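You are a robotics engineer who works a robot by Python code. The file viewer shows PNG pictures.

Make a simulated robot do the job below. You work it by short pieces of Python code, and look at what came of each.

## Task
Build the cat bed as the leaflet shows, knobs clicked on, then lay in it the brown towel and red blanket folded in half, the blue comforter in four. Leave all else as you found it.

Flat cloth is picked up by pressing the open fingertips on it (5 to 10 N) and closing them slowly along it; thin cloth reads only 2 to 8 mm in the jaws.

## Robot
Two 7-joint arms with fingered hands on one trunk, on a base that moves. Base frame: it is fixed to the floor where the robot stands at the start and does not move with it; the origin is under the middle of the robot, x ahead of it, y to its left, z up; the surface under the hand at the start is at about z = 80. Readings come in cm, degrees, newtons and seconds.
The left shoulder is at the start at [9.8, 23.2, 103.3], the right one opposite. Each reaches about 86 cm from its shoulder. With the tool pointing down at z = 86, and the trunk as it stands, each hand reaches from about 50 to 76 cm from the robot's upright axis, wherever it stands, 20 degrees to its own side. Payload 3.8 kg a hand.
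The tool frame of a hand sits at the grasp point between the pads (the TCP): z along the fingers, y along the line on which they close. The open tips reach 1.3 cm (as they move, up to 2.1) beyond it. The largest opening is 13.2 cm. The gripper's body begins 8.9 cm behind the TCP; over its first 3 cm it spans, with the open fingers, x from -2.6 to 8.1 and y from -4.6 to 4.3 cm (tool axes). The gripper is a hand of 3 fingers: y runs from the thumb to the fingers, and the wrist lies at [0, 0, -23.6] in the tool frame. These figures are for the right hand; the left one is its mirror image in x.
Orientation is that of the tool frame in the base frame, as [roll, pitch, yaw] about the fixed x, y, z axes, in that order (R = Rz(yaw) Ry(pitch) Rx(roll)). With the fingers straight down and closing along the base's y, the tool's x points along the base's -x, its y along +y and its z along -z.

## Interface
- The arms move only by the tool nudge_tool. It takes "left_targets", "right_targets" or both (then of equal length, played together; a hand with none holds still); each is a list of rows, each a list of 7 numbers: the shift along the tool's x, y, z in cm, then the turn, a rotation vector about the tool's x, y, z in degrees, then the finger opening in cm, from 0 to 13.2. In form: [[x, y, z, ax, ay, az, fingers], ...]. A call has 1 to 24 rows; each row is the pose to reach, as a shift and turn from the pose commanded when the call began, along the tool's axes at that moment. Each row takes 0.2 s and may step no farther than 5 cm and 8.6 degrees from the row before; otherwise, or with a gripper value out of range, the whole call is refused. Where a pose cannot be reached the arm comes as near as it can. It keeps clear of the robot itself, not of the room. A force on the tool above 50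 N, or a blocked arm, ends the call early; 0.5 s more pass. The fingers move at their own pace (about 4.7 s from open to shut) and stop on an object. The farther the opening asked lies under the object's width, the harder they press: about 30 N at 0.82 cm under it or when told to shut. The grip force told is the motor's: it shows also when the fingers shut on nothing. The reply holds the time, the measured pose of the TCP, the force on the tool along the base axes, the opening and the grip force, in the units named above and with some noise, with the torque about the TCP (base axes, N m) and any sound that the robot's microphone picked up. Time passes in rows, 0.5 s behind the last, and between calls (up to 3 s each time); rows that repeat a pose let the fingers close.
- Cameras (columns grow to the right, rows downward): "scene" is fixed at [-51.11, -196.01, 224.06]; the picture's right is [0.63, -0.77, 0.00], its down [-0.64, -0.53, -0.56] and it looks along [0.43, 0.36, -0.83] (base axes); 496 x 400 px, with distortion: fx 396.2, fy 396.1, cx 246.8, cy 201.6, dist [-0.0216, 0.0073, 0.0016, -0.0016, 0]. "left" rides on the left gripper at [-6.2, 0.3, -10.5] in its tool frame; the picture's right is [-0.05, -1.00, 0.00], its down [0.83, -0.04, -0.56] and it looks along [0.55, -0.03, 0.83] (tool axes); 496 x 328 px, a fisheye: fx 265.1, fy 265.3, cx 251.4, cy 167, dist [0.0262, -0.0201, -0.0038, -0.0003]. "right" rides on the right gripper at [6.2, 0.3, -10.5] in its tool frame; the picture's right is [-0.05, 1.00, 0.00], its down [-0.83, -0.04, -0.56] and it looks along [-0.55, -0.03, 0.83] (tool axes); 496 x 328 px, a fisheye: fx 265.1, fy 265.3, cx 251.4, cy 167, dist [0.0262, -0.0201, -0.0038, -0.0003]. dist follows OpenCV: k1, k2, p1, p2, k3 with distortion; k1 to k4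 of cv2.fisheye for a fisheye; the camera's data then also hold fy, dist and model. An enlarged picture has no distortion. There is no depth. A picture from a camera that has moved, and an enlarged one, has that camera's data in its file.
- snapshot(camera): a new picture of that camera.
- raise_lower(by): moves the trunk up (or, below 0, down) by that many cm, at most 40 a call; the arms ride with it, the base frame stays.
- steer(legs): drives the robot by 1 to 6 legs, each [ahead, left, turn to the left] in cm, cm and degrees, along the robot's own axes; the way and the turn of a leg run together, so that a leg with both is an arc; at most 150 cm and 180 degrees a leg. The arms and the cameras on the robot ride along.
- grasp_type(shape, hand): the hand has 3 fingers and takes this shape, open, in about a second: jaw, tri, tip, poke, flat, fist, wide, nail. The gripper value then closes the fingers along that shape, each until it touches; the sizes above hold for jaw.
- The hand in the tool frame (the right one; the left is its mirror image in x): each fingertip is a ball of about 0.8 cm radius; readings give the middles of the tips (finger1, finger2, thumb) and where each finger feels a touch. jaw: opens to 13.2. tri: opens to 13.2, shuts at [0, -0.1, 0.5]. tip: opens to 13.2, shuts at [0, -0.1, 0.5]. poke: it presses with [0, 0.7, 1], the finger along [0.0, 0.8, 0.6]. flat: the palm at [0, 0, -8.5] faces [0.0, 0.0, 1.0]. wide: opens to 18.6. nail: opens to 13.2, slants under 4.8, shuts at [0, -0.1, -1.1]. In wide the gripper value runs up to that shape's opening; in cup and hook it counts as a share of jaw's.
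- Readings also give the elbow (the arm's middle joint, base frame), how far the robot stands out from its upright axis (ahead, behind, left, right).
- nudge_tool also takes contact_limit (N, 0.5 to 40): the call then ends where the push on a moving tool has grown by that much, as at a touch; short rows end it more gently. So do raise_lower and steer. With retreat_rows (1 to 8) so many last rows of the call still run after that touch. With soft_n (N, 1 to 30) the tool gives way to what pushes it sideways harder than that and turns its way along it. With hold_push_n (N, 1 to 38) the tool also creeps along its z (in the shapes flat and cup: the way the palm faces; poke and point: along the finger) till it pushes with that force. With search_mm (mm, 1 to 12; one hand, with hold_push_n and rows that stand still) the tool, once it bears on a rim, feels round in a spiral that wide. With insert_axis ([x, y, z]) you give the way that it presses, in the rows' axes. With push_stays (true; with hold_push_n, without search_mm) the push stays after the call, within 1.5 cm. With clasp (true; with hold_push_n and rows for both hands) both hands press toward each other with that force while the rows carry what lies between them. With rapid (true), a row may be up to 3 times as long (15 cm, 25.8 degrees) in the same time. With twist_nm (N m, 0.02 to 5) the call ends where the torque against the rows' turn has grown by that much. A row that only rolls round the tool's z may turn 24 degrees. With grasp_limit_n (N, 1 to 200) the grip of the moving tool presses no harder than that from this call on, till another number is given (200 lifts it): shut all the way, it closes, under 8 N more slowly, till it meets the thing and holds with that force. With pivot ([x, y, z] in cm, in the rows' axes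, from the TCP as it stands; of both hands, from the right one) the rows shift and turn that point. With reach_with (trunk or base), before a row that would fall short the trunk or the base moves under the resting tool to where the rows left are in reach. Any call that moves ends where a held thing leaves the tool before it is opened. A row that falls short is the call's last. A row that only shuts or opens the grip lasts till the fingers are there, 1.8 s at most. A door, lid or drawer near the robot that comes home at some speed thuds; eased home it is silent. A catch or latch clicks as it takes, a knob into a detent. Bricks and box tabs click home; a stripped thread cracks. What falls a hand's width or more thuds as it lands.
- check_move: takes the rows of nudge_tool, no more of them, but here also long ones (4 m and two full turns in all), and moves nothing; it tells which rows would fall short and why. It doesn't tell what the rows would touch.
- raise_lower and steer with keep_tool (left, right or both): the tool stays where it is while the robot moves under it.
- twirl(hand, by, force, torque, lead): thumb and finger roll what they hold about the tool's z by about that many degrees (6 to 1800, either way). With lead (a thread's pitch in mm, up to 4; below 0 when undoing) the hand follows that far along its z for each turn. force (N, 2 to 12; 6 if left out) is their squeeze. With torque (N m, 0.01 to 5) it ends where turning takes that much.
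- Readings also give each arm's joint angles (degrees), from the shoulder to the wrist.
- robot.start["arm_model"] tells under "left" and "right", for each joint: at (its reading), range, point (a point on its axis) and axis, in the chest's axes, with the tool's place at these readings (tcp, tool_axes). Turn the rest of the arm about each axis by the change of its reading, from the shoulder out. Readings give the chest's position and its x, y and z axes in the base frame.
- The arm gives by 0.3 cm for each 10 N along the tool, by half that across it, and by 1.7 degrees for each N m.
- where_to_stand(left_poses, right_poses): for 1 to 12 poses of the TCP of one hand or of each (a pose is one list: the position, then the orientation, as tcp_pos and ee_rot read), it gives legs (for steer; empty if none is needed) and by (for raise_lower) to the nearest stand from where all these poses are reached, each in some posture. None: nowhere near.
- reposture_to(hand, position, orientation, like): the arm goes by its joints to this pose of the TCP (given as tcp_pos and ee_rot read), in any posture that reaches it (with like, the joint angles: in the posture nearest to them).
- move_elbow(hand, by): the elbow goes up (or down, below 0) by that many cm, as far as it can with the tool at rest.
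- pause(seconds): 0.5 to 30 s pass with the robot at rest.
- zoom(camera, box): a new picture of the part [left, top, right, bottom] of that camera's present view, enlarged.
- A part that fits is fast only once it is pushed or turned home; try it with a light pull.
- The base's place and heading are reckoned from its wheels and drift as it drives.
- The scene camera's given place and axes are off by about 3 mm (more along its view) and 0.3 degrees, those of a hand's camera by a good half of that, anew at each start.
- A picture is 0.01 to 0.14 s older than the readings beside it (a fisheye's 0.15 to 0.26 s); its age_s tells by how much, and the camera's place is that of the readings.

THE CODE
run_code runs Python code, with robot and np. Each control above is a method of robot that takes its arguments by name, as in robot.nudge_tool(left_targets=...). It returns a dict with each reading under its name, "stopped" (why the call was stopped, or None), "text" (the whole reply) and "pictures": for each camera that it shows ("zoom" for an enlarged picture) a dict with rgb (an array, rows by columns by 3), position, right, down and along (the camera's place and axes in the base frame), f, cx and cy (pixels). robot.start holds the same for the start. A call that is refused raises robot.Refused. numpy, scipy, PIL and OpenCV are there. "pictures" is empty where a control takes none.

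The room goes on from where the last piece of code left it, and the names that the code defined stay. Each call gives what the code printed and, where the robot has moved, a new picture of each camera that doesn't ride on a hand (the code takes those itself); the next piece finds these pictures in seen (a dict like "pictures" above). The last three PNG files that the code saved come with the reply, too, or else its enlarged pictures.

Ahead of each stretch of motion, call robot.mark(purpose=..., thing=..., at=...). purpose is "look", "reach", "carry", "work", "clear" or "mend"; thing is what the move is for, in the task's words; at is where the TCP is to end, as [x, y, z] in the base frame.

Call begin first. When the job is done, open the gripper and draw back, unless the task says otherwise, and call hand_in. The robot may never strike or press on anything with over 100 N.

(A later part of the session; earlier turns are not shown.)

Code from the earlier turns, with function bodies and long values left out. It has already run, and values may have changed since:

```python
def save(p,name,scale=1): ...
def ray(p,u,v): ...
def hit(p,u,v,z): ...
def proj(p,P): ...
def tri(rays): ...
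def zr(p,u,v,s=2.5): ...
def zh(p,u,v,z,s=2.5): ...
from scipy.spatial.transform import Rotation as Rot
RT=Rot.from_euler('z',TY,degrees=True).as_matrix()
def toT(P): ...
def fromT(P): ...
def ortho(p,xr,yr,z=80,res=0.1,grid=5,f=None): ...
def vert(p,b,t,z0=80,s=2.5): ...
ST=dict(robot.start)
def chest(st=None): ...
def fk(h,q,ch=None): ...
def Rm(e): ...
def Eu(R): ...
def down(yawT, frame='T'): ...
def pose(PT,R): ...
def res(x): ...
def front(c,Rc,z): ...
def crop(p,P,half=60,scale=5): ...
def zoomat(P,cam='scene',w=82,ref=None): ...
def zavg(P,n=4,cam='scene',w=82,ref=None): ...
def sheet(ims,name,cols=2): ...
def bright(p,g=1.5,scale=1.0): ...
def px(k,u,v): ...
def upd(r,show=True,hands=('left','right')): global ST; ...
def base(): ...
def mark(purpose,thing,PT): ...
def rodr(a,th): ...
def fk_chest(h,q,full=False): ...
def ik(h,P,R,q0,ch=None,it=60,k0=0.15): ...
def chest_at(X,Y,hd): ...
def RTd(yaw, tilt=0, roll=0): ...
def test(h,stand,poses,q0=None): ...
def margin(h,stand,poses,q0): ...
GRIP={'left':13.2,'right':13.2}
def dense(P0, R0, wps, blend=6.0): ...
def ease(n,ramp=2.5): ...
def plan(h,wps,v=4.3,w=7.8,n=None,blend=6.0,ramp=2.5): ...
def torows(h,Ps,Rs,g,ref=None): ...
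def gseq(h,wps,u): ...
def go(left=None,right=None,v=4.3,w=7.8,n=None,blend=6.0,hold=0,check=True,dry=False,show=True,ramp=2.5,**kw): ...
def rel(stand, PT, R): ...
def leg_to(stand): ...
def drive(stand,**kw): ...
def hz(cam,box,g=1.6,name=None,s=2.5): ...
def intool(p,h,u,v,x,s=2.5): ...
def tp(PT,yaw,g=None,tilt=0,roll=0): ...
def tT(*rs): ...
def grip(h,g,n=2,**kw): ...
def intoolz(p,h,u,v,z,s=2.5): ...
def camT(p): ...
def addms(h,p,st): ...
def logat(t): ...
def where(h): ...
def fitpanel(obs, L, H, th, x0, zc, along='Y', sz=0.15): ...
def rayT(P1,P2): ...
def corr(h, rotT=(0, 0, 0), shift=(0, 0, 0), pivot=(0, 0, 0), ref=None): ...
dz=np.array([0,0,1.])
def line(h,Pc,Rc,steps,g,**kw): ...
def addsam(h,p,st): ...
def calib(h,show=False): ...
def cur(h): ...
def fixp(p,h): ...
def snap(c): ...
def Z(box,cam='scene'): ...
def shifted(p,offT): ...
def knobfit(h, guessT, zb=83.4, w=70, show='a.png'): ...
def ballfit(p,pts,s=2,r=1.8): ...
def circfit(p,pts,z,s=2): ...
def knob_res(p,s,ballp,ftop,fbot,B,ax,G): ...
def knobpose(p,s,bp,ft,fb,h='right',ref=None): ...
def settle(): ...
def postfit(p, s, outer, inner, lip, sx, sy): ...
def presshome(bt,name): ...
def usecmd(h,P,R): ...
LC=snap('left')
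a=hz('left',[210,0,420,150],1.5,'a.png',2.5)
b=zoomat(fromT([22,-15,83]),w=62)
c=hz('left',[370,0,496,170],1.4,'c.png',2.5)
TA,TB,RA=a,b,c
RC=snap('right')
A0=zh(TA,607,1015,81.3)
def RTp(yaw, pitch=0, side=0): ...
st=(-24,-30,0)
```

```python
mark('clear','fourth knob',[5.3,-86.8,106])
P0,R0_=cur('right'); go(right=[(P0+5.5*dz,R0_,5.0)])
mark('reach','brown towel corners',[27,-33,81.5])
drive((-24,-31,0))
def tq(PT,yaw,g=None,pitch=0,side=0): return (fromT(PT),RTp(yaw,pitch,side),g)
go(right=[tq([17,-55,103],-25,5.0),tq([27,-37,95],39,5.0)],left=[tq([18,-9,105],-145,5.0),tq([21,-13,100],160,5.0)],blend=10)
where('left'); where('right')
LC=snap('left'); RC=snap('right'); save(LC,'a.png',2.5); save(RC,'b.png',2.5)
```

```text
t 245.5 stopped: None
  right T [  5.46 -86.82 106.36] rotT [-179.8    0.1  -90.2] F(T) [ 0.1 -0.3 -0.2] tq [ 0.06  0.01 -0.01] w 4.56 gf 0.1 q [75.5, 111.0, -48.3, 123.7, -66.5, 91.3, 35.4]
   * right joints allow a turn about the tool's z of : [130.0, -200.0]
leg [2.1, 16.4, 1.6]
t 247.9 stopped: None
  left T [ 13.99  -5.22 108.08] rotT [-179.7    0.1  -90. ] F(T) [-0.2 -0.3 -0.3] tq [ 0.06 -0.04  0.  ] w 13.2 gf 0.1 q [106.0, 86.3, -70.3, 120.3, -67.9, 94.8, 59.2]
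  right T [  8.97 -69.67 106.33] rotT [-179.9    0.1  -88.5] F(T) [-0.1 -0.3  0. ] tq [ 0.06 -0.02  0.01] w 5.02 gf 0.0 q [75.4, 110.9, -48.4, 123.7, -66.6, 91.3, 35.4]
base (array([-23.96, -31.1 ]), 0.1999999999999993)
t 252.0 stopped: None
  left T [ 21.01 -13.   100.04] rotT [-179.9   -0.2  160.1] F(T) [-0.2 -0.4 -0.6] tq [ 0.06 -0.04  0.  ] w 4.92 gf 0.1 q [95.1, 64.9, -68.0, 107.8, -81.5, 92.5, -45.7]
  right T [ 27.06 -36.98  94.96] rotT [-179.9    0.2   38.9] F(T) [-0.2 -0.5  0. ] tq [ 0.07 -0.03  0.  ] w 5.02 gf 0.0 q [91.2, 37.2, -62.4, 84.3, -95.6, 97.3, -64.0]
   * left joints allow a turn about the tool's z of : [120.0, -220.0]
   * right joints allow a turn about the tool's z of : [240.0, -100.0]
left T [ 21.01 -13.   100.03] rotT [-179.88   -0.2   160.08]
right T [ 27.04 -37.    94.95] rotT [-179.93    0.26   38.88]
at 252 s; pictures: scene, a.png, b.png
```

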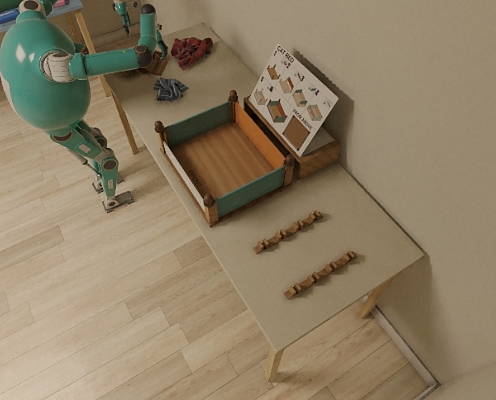

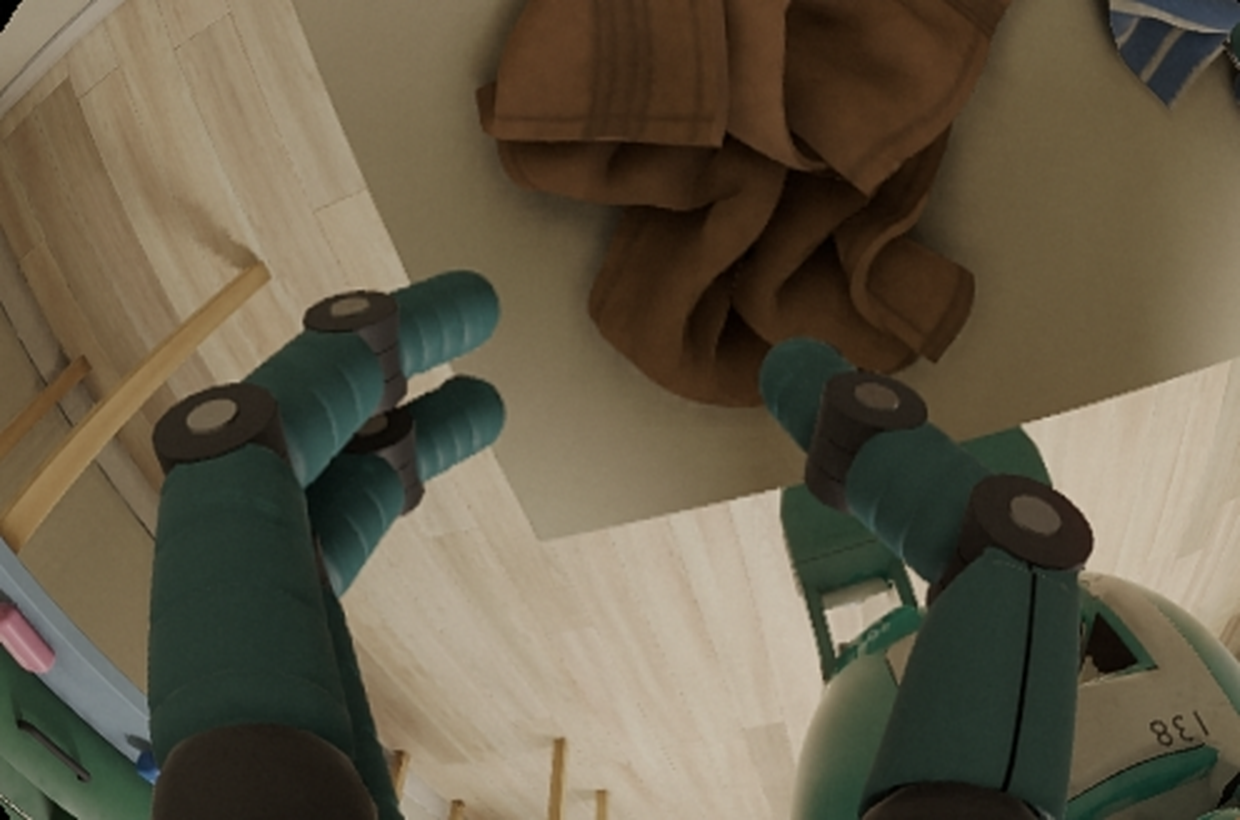

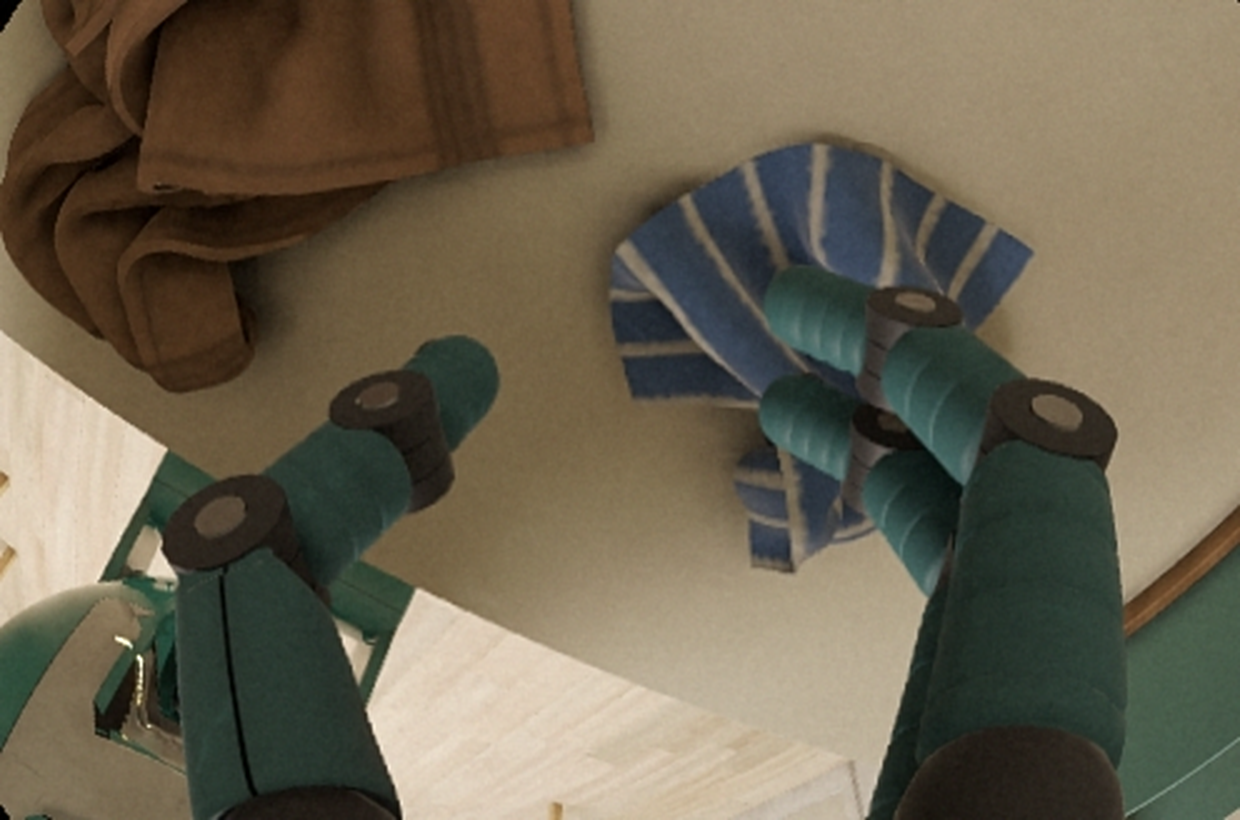

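```python
a=hz('left',[215,0,365,110],1.3,'a.png',2.5)
b=hz('right',[120,0,270,110],1.2,'b.png',2.5)
print('A',tT(zr(RC,594,140),zr(TA,607,1015)),toT(zh(RC,594,140,81.0)))
print('B',tT(zr(LC,723,147),zr(TA,627,405)))
print('loop',tT(zr(LC,868,195),zr(TA,445,665)),tT(zr(LC,868,195),zr(RC,138,190)))
```

```text
A (array([ 27.46, -35.12,  79.73]), [0.24, 0.24]) [ 27.82 -34.85  81.  ]
B (array([ 21.8 , -16.62,  86.96]), [0.11, 0.11])
loop (array([ 18.48, -22.07,  86.13]), [0.18, 0.18]) (array([ 18.92, -21.67,  86.33]), [0.39, 0.39])
at 252 s; pictures: a.png, b.png
```

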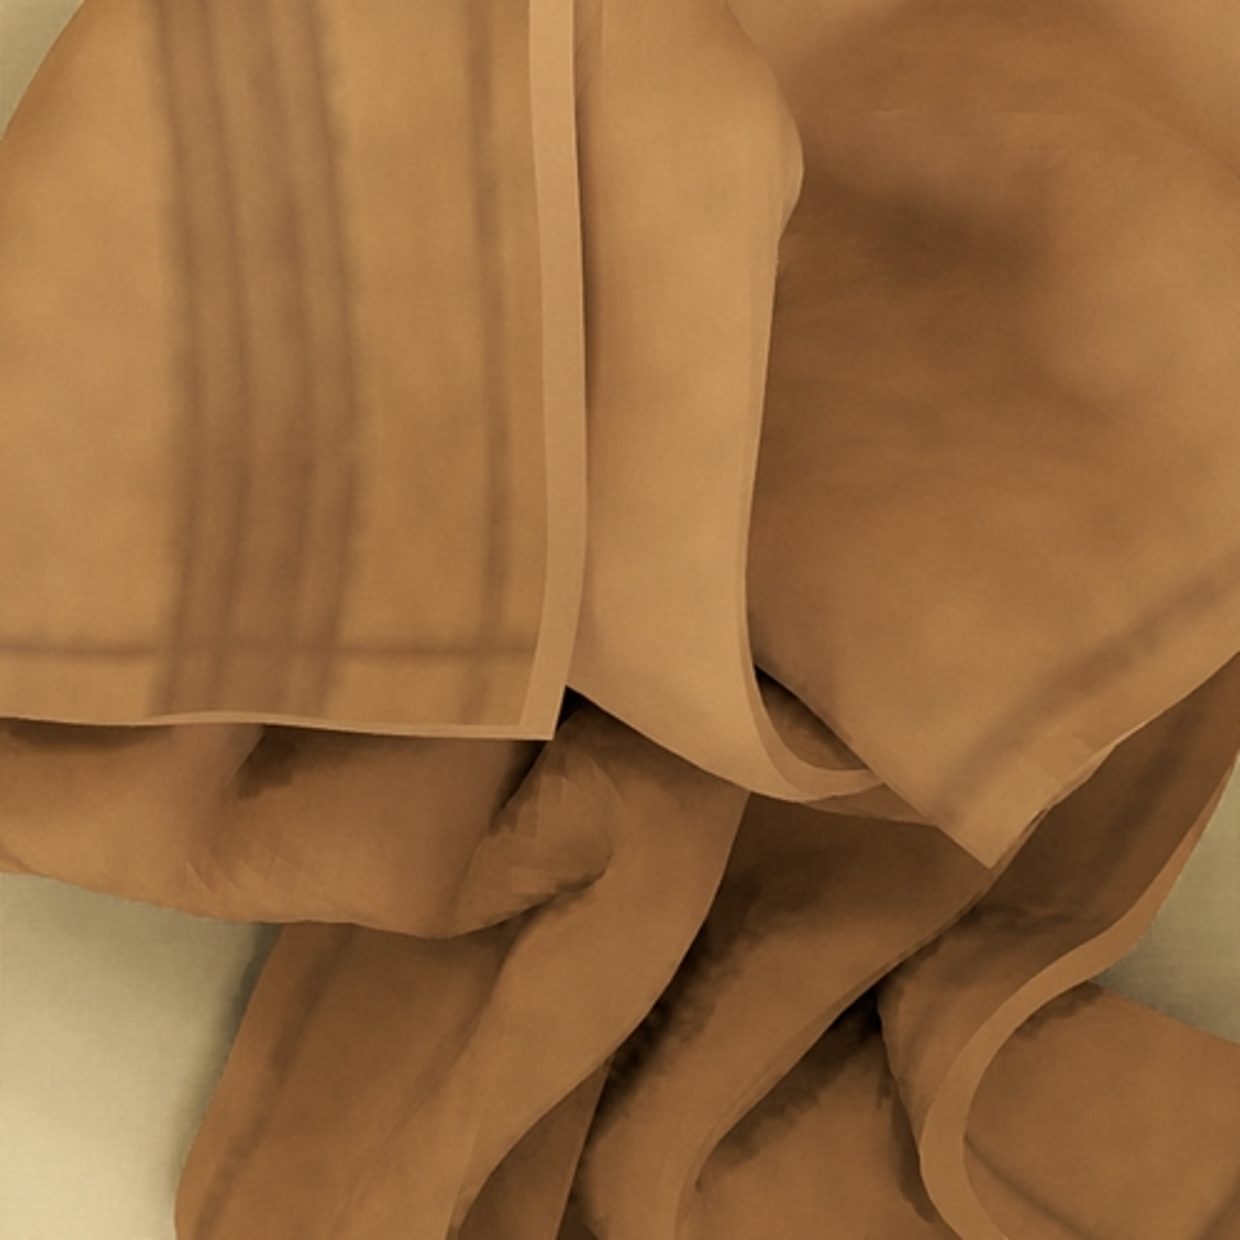

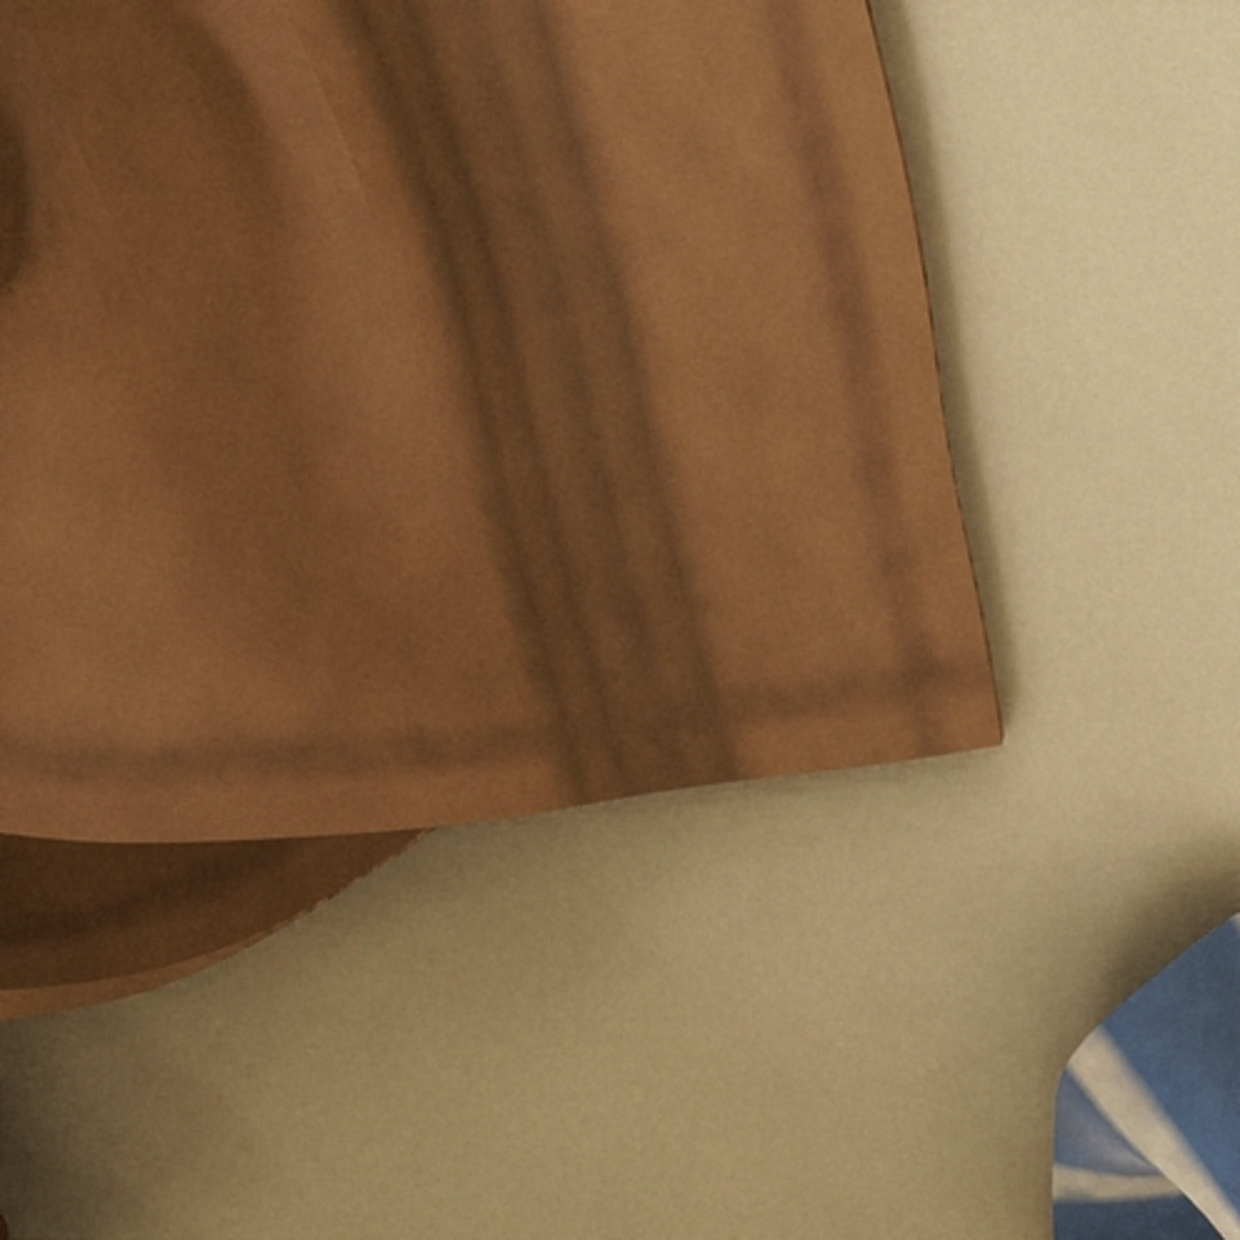

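```python
A=toT(zh(b,1002,744,81.0)); H1=toT(zh(b,935,330,81.0)); L1=toT(zh(b,560,808,81.8)); print(A,H1,L1)
e=(H1-A); e[2]=0; e/=np.linalg.norm(e); n=np.array([-e[1],e[0],0]); yawA=np.degrees(np.arctan2(e[1],e[0])); print(e,n,yawA)
G=A+1.9*e+3.0*n; print(G)
def press_pinch(h,g0,F=6,steps=9):
    gs=[g0]*2+list(np.linspace(g0,1.3,steps)[1:])+[0,0]
    r=upd(robot.nudge_tool(**{h+'_targets':[[0,0,0,0,0,0,float(g)] for g in gs]},hold_push_n=F),True,(h,)); GRIP[h]=0
    print(ST[h+'_fingertips']); return r
mark('reach','brown towel corner',[G[0],G[1],82])
go(right=[tq([G[0],G[1],90],yawA,3.6),tq([G[0],G[1],84],yawA,3.6)],left=[tq([20,-7,103],160,5.0)],v=3,blend=2)
P,R=cur('right')
line('right',P,R,[-0.4*k for k in range(1,9)],3.6,contact_limit=3)
b2=hz('right',[160,40,340,220],1.2,'a.png',2)
```

```text
[ 27.73 -34.92  81.  ] [ 30.97 -31.77  81.  ] [ 23.89 -30.7   81.8 ]
[0.72 0.7  0.  ] [-0.7   0.72  0.  ] 44.13860827068368
[ 27.   -31.44  81.  ]
t 253.9 stopped: None
  left T [ 19.99  -7.06 102.96] rotT [179.7   0.  160.2] F(T) [-0.3 -0.4 -0.6] tq [ 0.07 -0.05  0.  ] w 4.92 gf 0.1 q [95.9, 75.4, -66.5, 110.3, -77.7, 94.2, -52.4]
  right T [ 27.   -31.46  84.04] rotT [180.   -0.4  44.4] F(T) [-0.1 -0.3 -0.1] tq [ 0.04 -0.02  0.01] w 3.74 gf 0.1 q [86.1, 26.0, -69.4, 75.0, -103.6, 87.0, -68.9]
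   * left joints allow a turn about the tool's z of : [120.0, -230.0]
   * right joints allow a turn about the tool's z of : [260.0, -100.0]
t 255.9 stopped: stopped in row 8 (right hand): the force on the tool changed by as much as was asked; the commanded pose now lies on the row's line, as far along as the tool got
  right T [ 27.02 -31.41  81.9 ] rotT [179.9  -0.4  44.4] F(T) [ 0.2 -0.6  2.8] tq [ 0.03 -0.04  0.  ] w 3.41 gf 0.1 q [84.7, 24.9, -70.6, 73.3, -104.9, 84.9, -69.6]
   * right joints allow a turn about the tool's z of : [270.0, -100.0]
   * stopped in row 8 (right hand) : the force on the tool changed by as much as was asked; the commanded pose now lies on the row's line, as far along as the tool got
right T [ 27.02 -31.41  81.91] rotT [179.93  -0.43  44.37]
at 256 s; pictures: scene, a.png
```

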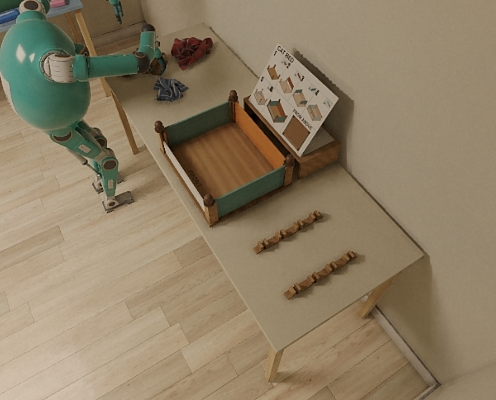

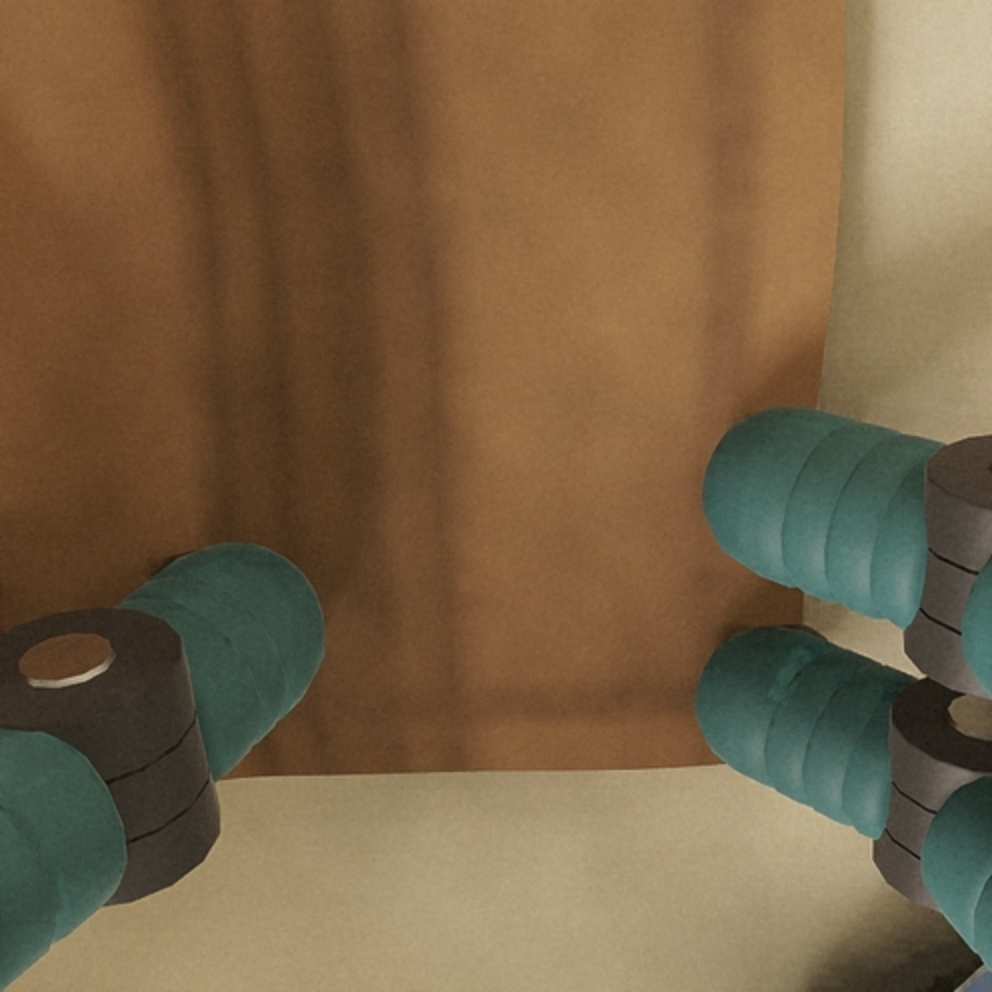

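```python
mark('work','pinch the brown towel corner',[27,-31.4,81.8])
press_pinch('right',3.4)
b2=hz('right',[160,40,340,220],1.2,'a.png',2)
```

```text
t 260.9 stopped: None
  right T [ 27.02 -31.39  81.57] rotT [180.   -0.6  44.4] F(T) [0.3 0.2 6. ] tq [ 0.03 -0.01 -0.01] w 1.08 gf 29.8 q [84.4, 24.9, -70.8, 73.2, -105.1, 84.4, -69.6]
   * left_mean force : [-0.45, -0.42, -0.61]
   * right_mean force : [-0.33, -0.68, 5.21]
   * right joints allow a turn about the tool's z of : [270.0, -100.0]
[[1.21, 0.77, 0.18], [-1.2, 0.76, 0.37], [-0.06, -0.92, 0.09]]
at 261 s; pictures: scene, a.png
```

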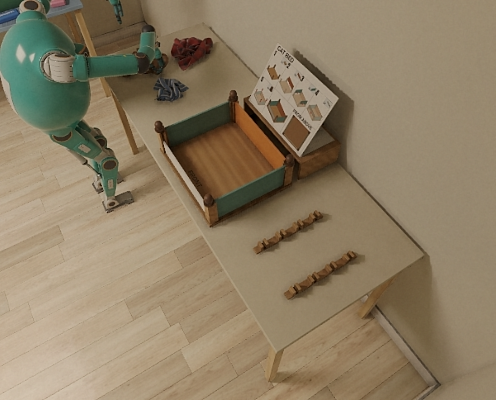

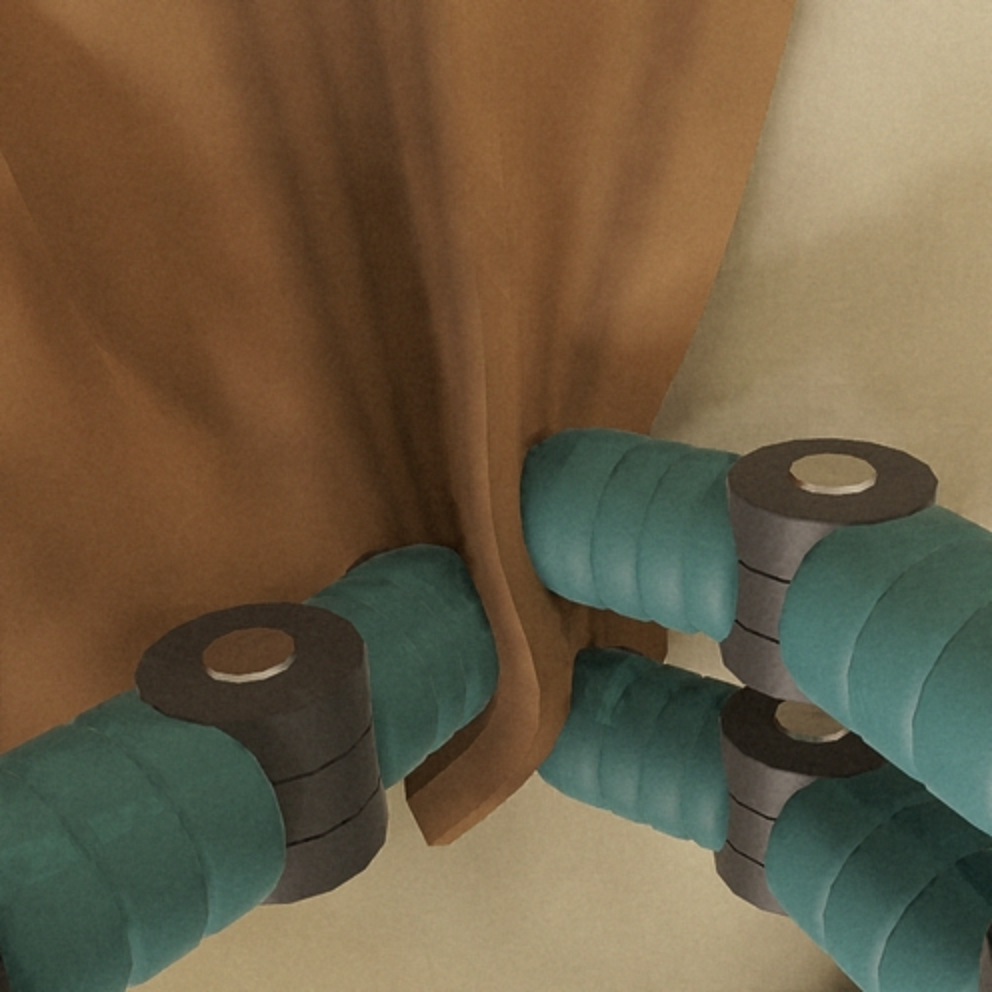

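```python
mark('work','lift the brown towel by its corner',[22,-32,134])
test('left',(-24,-31,0),[('view',[20,-8,108],RTp(90,0,-70))],ST['left_joint angles'])
go(right=[tq([26,-31,95],48,0),tq([23,-32,115],70,0,25),tq([22,-33,134],85,0,52)],left=[tq([20,-5,106],125,5.0,0,-30),tq([20,-8,108],90,5.0,0,-70)],v=3.2,w=6,blend=8,hold=4)
LC=snap('left'); RC=snap('right'); save(LC,'a.png',2.5); save(RC,'b.png',2)
s1=hz('scene',[95,0,215,100],1.2,'c.png')
```

```text
view       err 0.00 [  38.   71.   -8.   97.  -41.   78. -156.] elbow [ -8.  22. 108.]
t 265.6 stopped: None
  left T [ 20.01  -8.04 107.96] rotT [-179.7   69.8   90.5] F(T) [-2.3 -2.1 -2.1] tq [-0.2  -0.15  0.37] w 4.92 gf 0.1 q [50.0, 86.9, -35.9, 97.1, -21.3, 68.1, -172.4]
  right T [ 22.12 -32.8  133.8 ] rotT [128.1  -3.7  87. ] F(T) [ 0.1 -0.2 -1.1] tq [ 0.02 -0.02  0.06] w 0.91 gf 29.9 q [139.3, 48.6, -67.1, 103.1, -98.0, 100.1, -91.7]
   * left_mean force : [-2.81, -1.27, -2.09]
   * right_mean force : [-0.11, -0.17, -0.99]
   * left joints allow a turn about the tool's z of : [30.0, -360.0]
   * right joints allow a turn about the tool's z of : [260.0, -80.0]
at 267 s; pictures: scene, a.png, b.png, c.png
```

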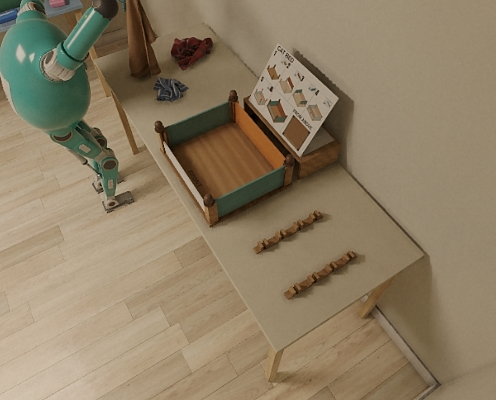

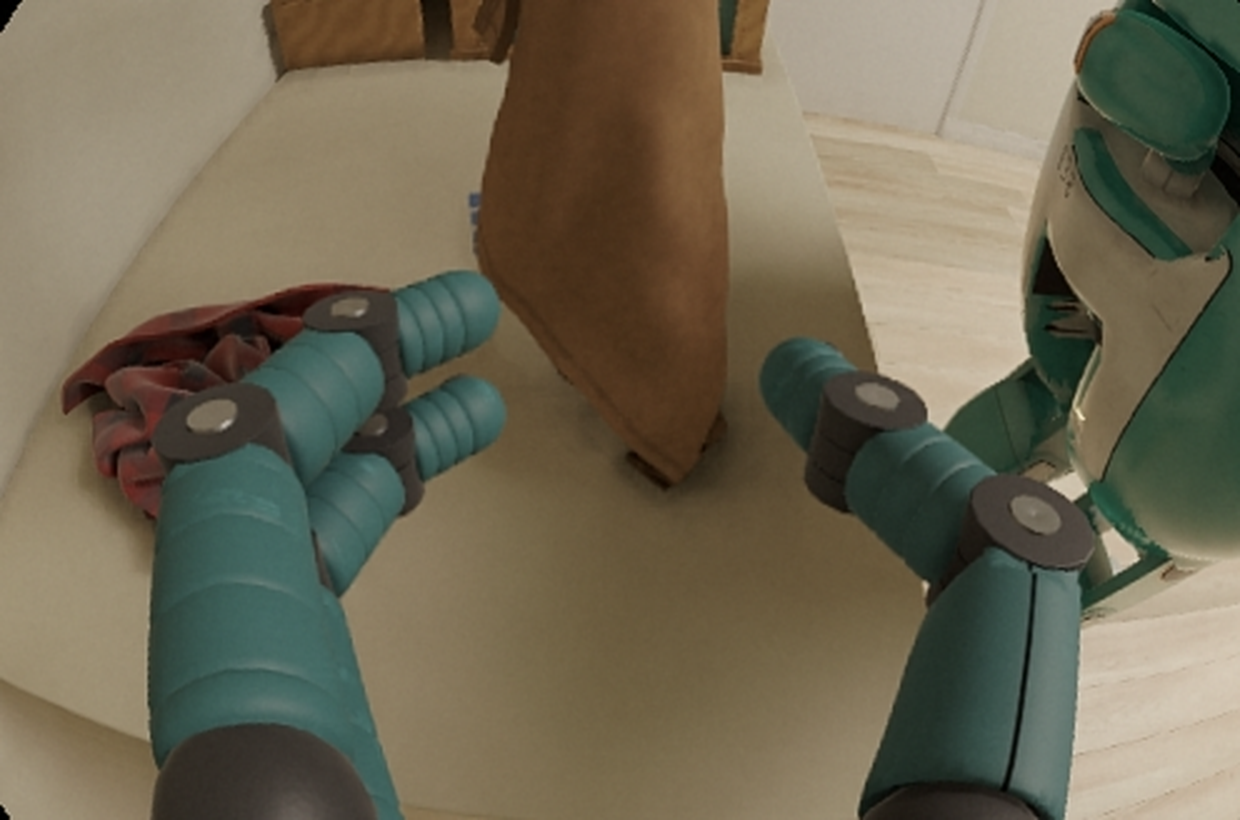

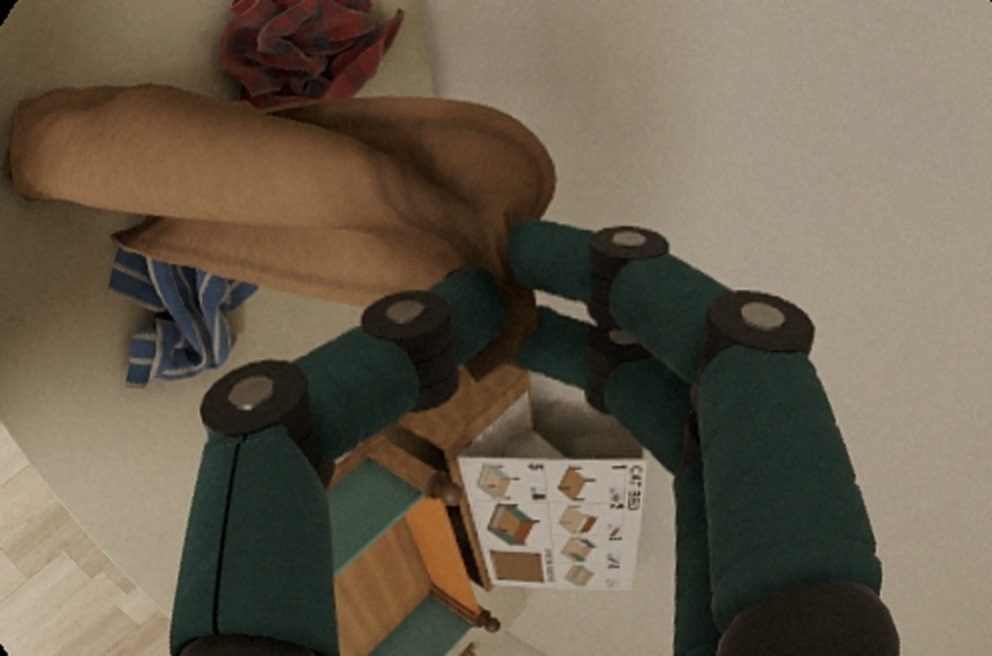

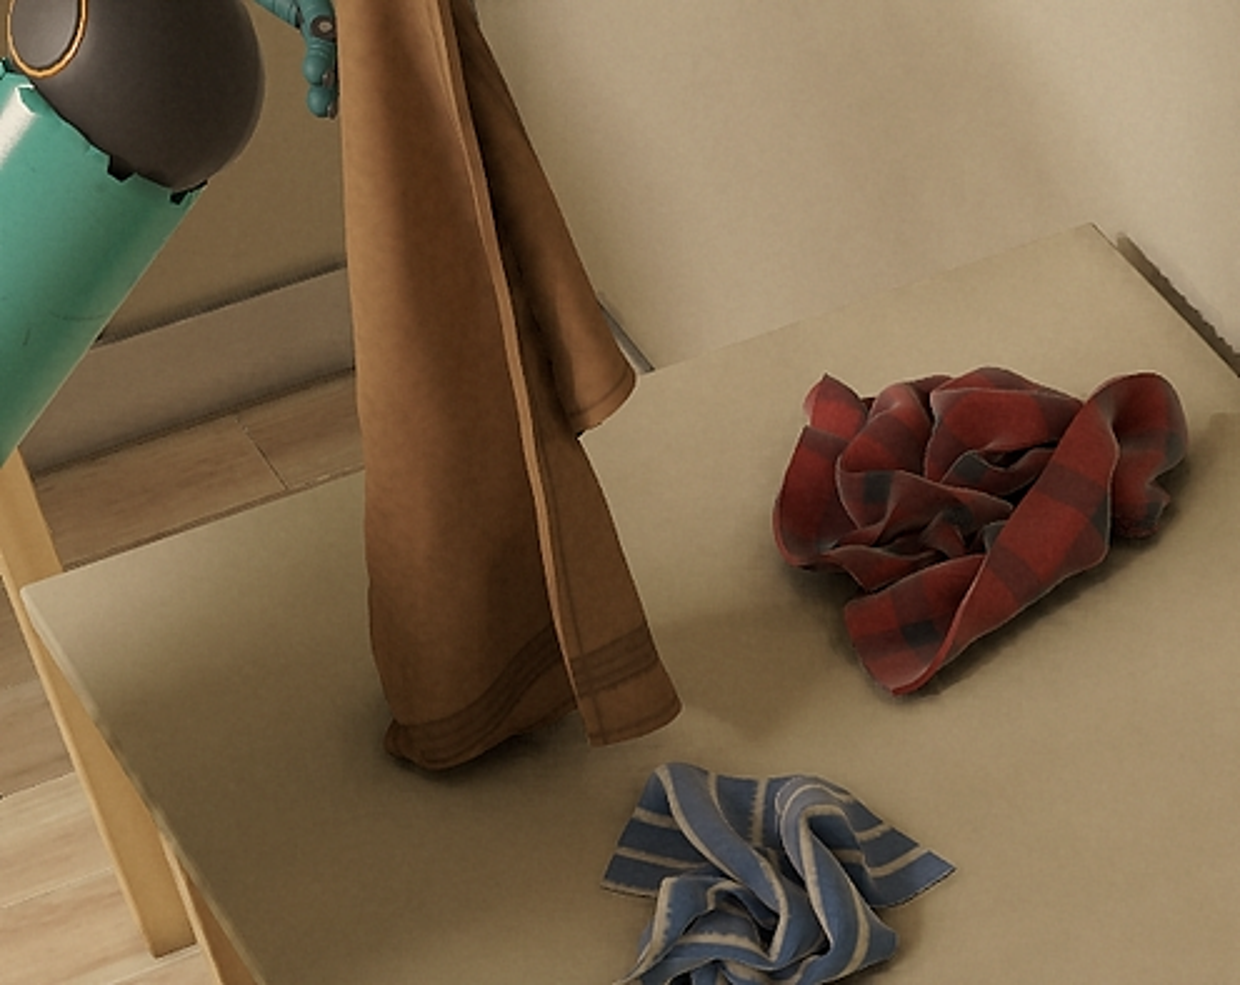

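```python
a=hz('left',[100,0,330,60],1.3,'a.png',2.5)
b=hz('right',[0,0,330,120],1.3,'b.png',2.5)
c=hz('scene',[120,0,180,48],1.8,'c.png')
```

```text
at 270 s; pictures: a.png, b.png, c.png
```

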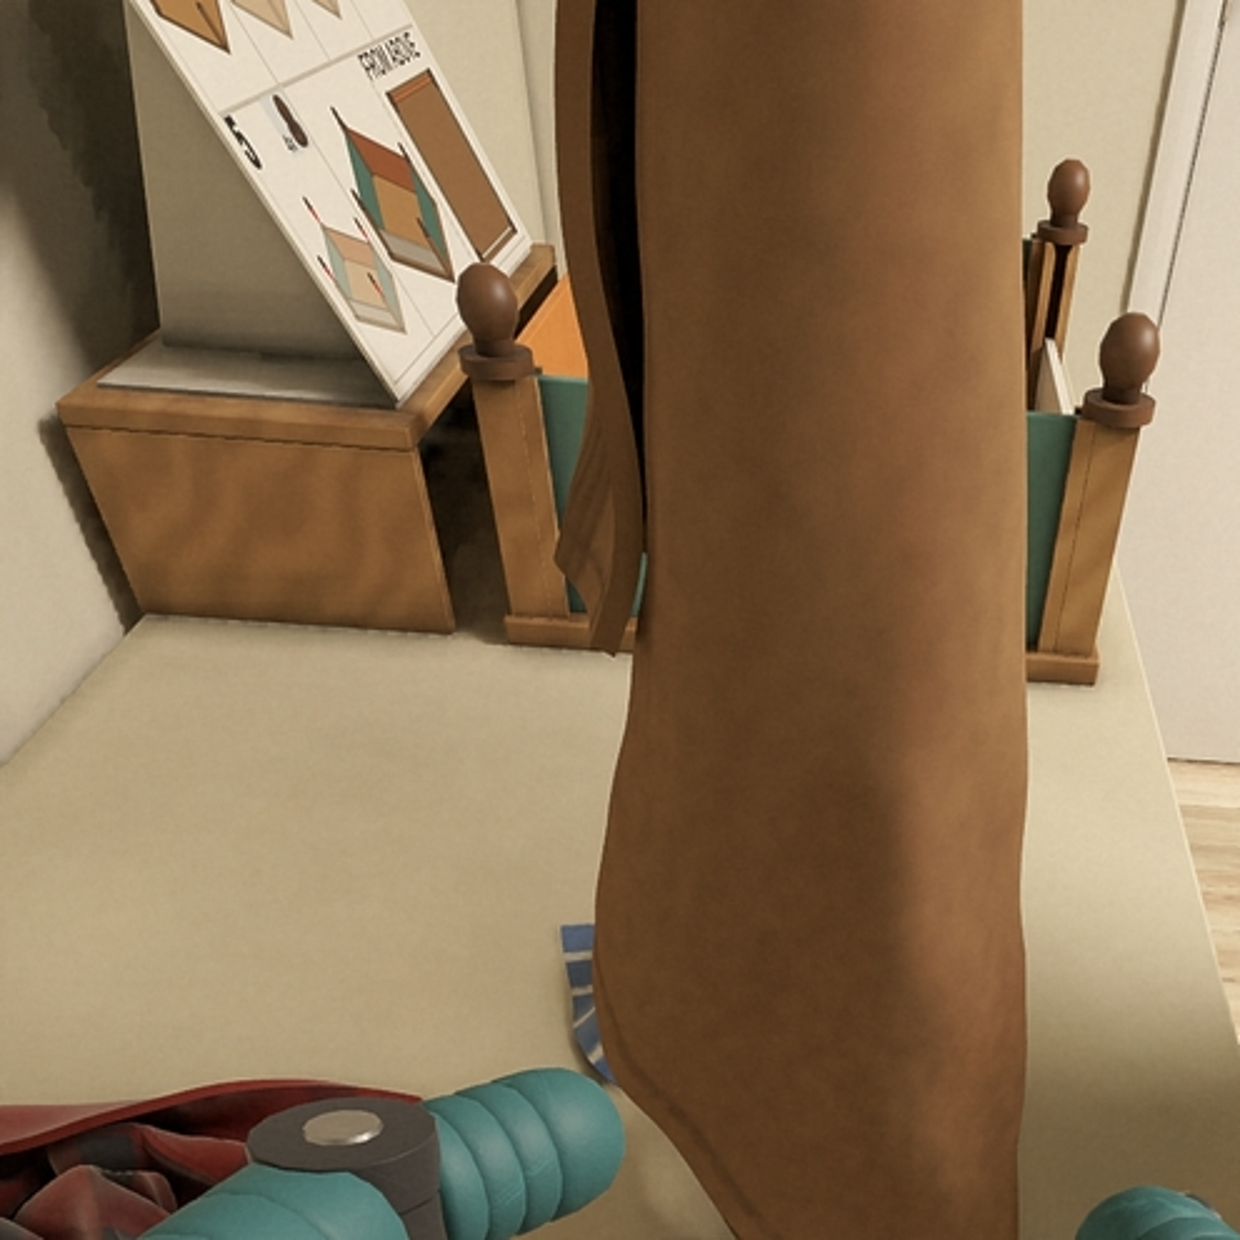

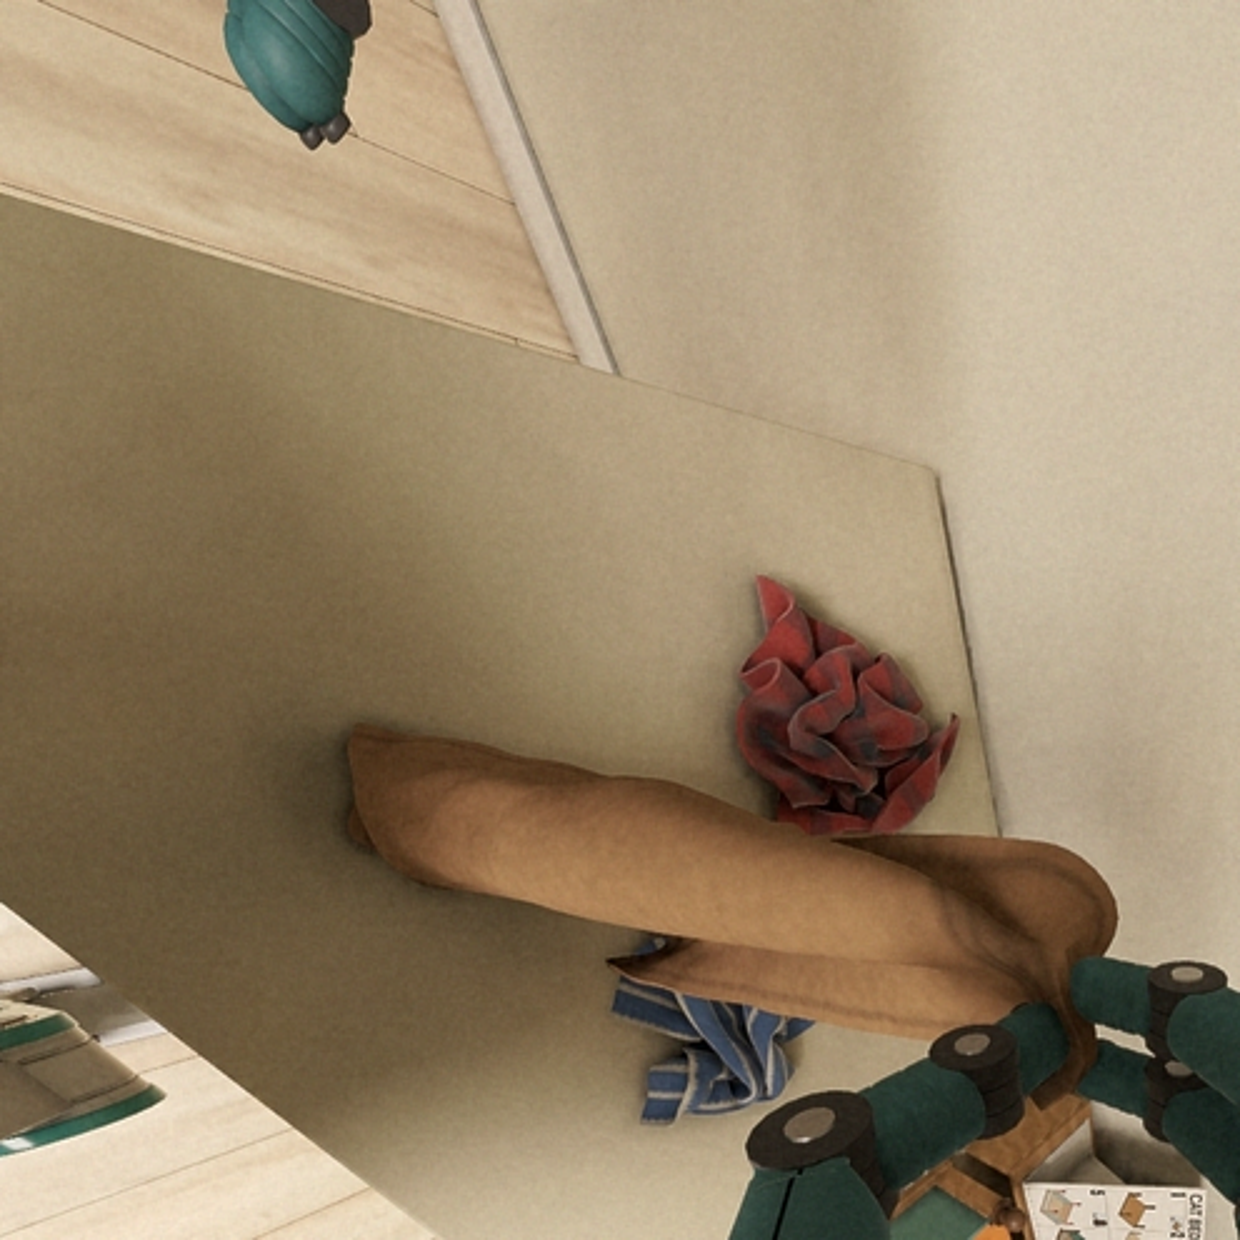

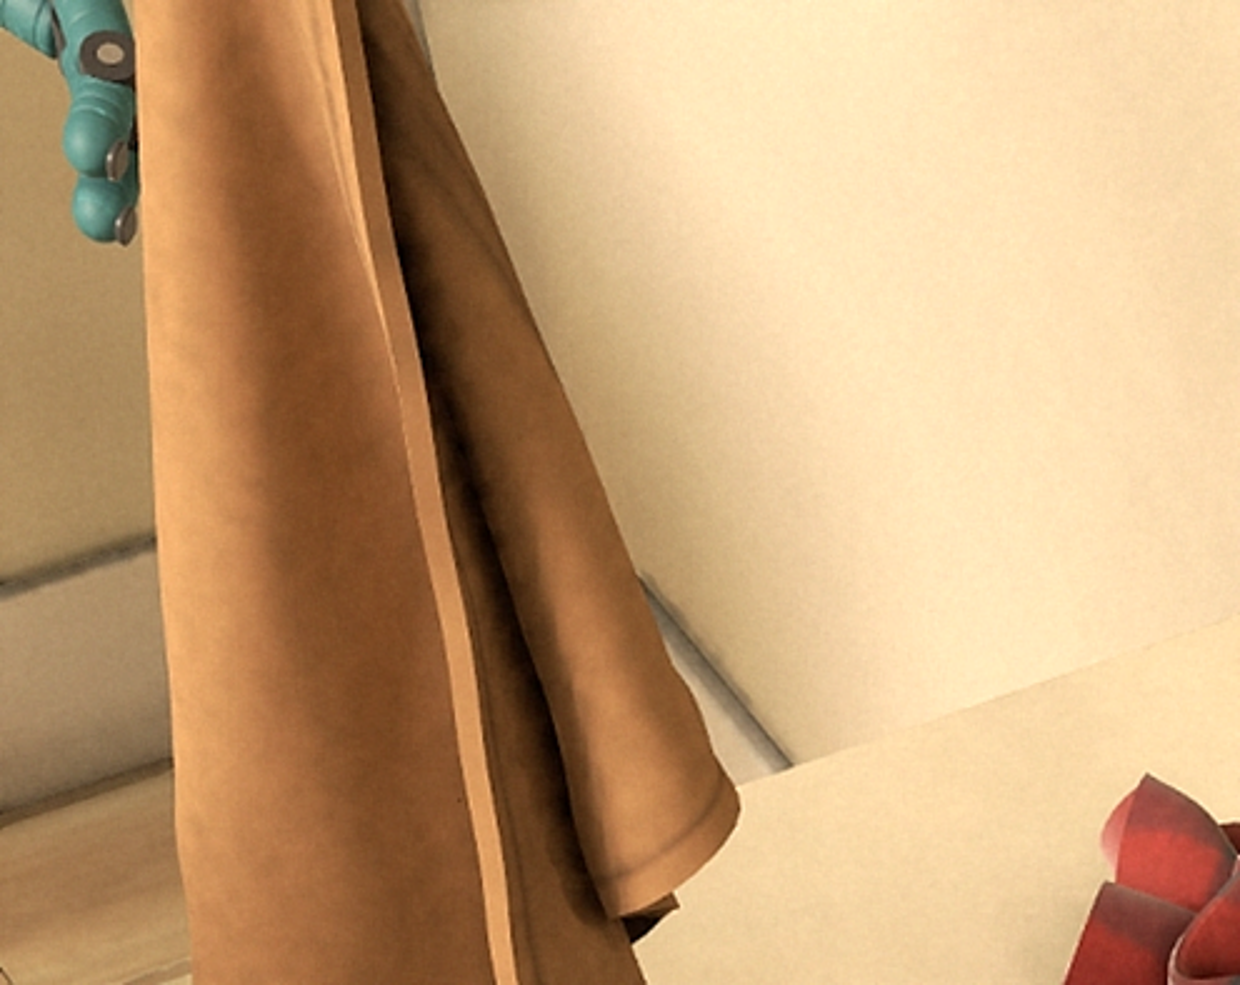

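```python
P,R=cur('left'); tips=P+np.array(ST['left_fingertips'])@R.T; print(toT(tips))
def tie(p,uvs,Ps,s=2.5):
    e=[]
    for uv,X in zip(uvs,Ps):
        o,d=zr(p,*uv,s); v=X-o; e.append(v-(v@d)*d)
    print('tie',np.array(e)@RT); return shifted(p,np.mean(e,0)@RT)
cs=tie(c,[(92,142),(100,208)],[tips[0],tips[1]])
print('B',tT(zr(a,612,655),zr(cs,680,905)))
print('curl',tT(zr(a,556,560),zr(cs,740,800)))
print('hem up',[tT(zr(a,578,100),zr(cs,*uv)) for uv in [(440,100),(520,300),(600,480)]])
s1s=shifted(s1,(np.array(cs['position'])-np.array(c['position']))@RT)
print('C',tT(zr(s1s,590,745),zr(b,608,962)))
print('main fold low',tT(zr(a,595,960),zr(b,700,790)),tT(zr(LC,667,487),zr(b,355,727)))
print(toT(a['position']))
```

```text
[[ 23.37  -8.93 108.82]
 [ 23.32  -8.09 106.71]
 [ 16.58  -8.43 107.84]]
tie [[ 0.78 -0.96 -1.38]
 [ 0.77 -0.93 -1.32]]
B (array([ 26.77, -36.09, 101.59]), [0.53, 0.53])
curl (array([ 28.45, -36.51, 103.97]), [0.21, 0.21])
hem up [(array([ 26.39, -25.45, 115.42]), [1.91, 1.91]), (array([ 26.47, -31.15, 114.13]), [0.8, 0.8]), (array([ 26.63, -36.45, 113.  ]), [0.12, 0.12])]
C (array([ 21.11, -37.42,  84.78]), [0.41, 0.41])
main fold low (array([ 27.8 , -26.49,  98.39]), [1.06, 1.06]) (array([ 16.77, -20.36,  83.14]), [0.07, 0.07])
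[ 20.34  -0.29 117.37]
at 270 s; pictures: none, as the robot has not moved
```

```python
def spin(R,deg): return Rot.from_euler('z',deg,degrees=True).as_matrix()@R
Rr=spin(RTp(85,62),45)
test('right',(-24,-31,0),[('r',[20,-35,146],Rr)],ST['right_joint angles'])
test('left',(-24,-31,0),[('l',[21,-14,120],RTp(90,0,-65)),('l',[24,-32,116],RTp(90,0,-65))],ST['left_joint angles'])
mark('work','turn the hanging towel toward the left hand',[20,-35,146])
c=go(right=[(fromT([20,-35,146]),Rr)],left=[tq([21,-12,120],95,3.6,0,-65)],v=2,w=3.5,hold=5)
a=hz('left',[130,0,370,140],1.3,'a.png',2.5)
b=hz('right',[0,0,330,200],1.3,'b.png',2)
c=hz('scene',[110,0,190,64],1.5,'c.png',2)
```

```text
r          err 0.00 [ 130.   66.  -46.   96.  -79.   77. -144.] elbow [  1. -71. 137.]
  l          err 0.00 [  70.   81.  -31.   98.  -33.   71. -144.] elbow [ -3.  21. 119.]
  l          err 0.00 [  85.   59.  -47.  100.  -52.   53. -129.] elbow [  7.  12. 117.]
t 274.3 stopped: None
  left T [ 20.97 -11.97 120.  ] rotT [-169.4   64.8  101.3] F(T) [-2.  -2.1 -2. ] tq [-0.16 -0.14  0.3 ] w 3.58 gf 0.0 q [68.1, 82.5, -30.2, 95.6, -31.1, 74.0, -142.1]
  right T [ 20.02 -34.99 146.02] rotT [118.1  -4.2 132.3] F(T) [ 0.1 -0.5 -1.2] tq [ 0.09 -0.    0.06] w 0.89 gf 30.1 q [128.4, 64.8, -44.9, 96.3, -80.8, 77.7, -143.3]
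   * left_mean force : [-2.53, -1.27, -2.03]
   * right_mean force : [-0.08, -0.49, -1.21]
   * left joints allow a turn about the tool's z of : [60.0, -340.0]
   * right joints allow a turn about the tool's z of : [320.0, -30.0]
at 276 s; pictures: scene, a.png, b.png, c.png
```

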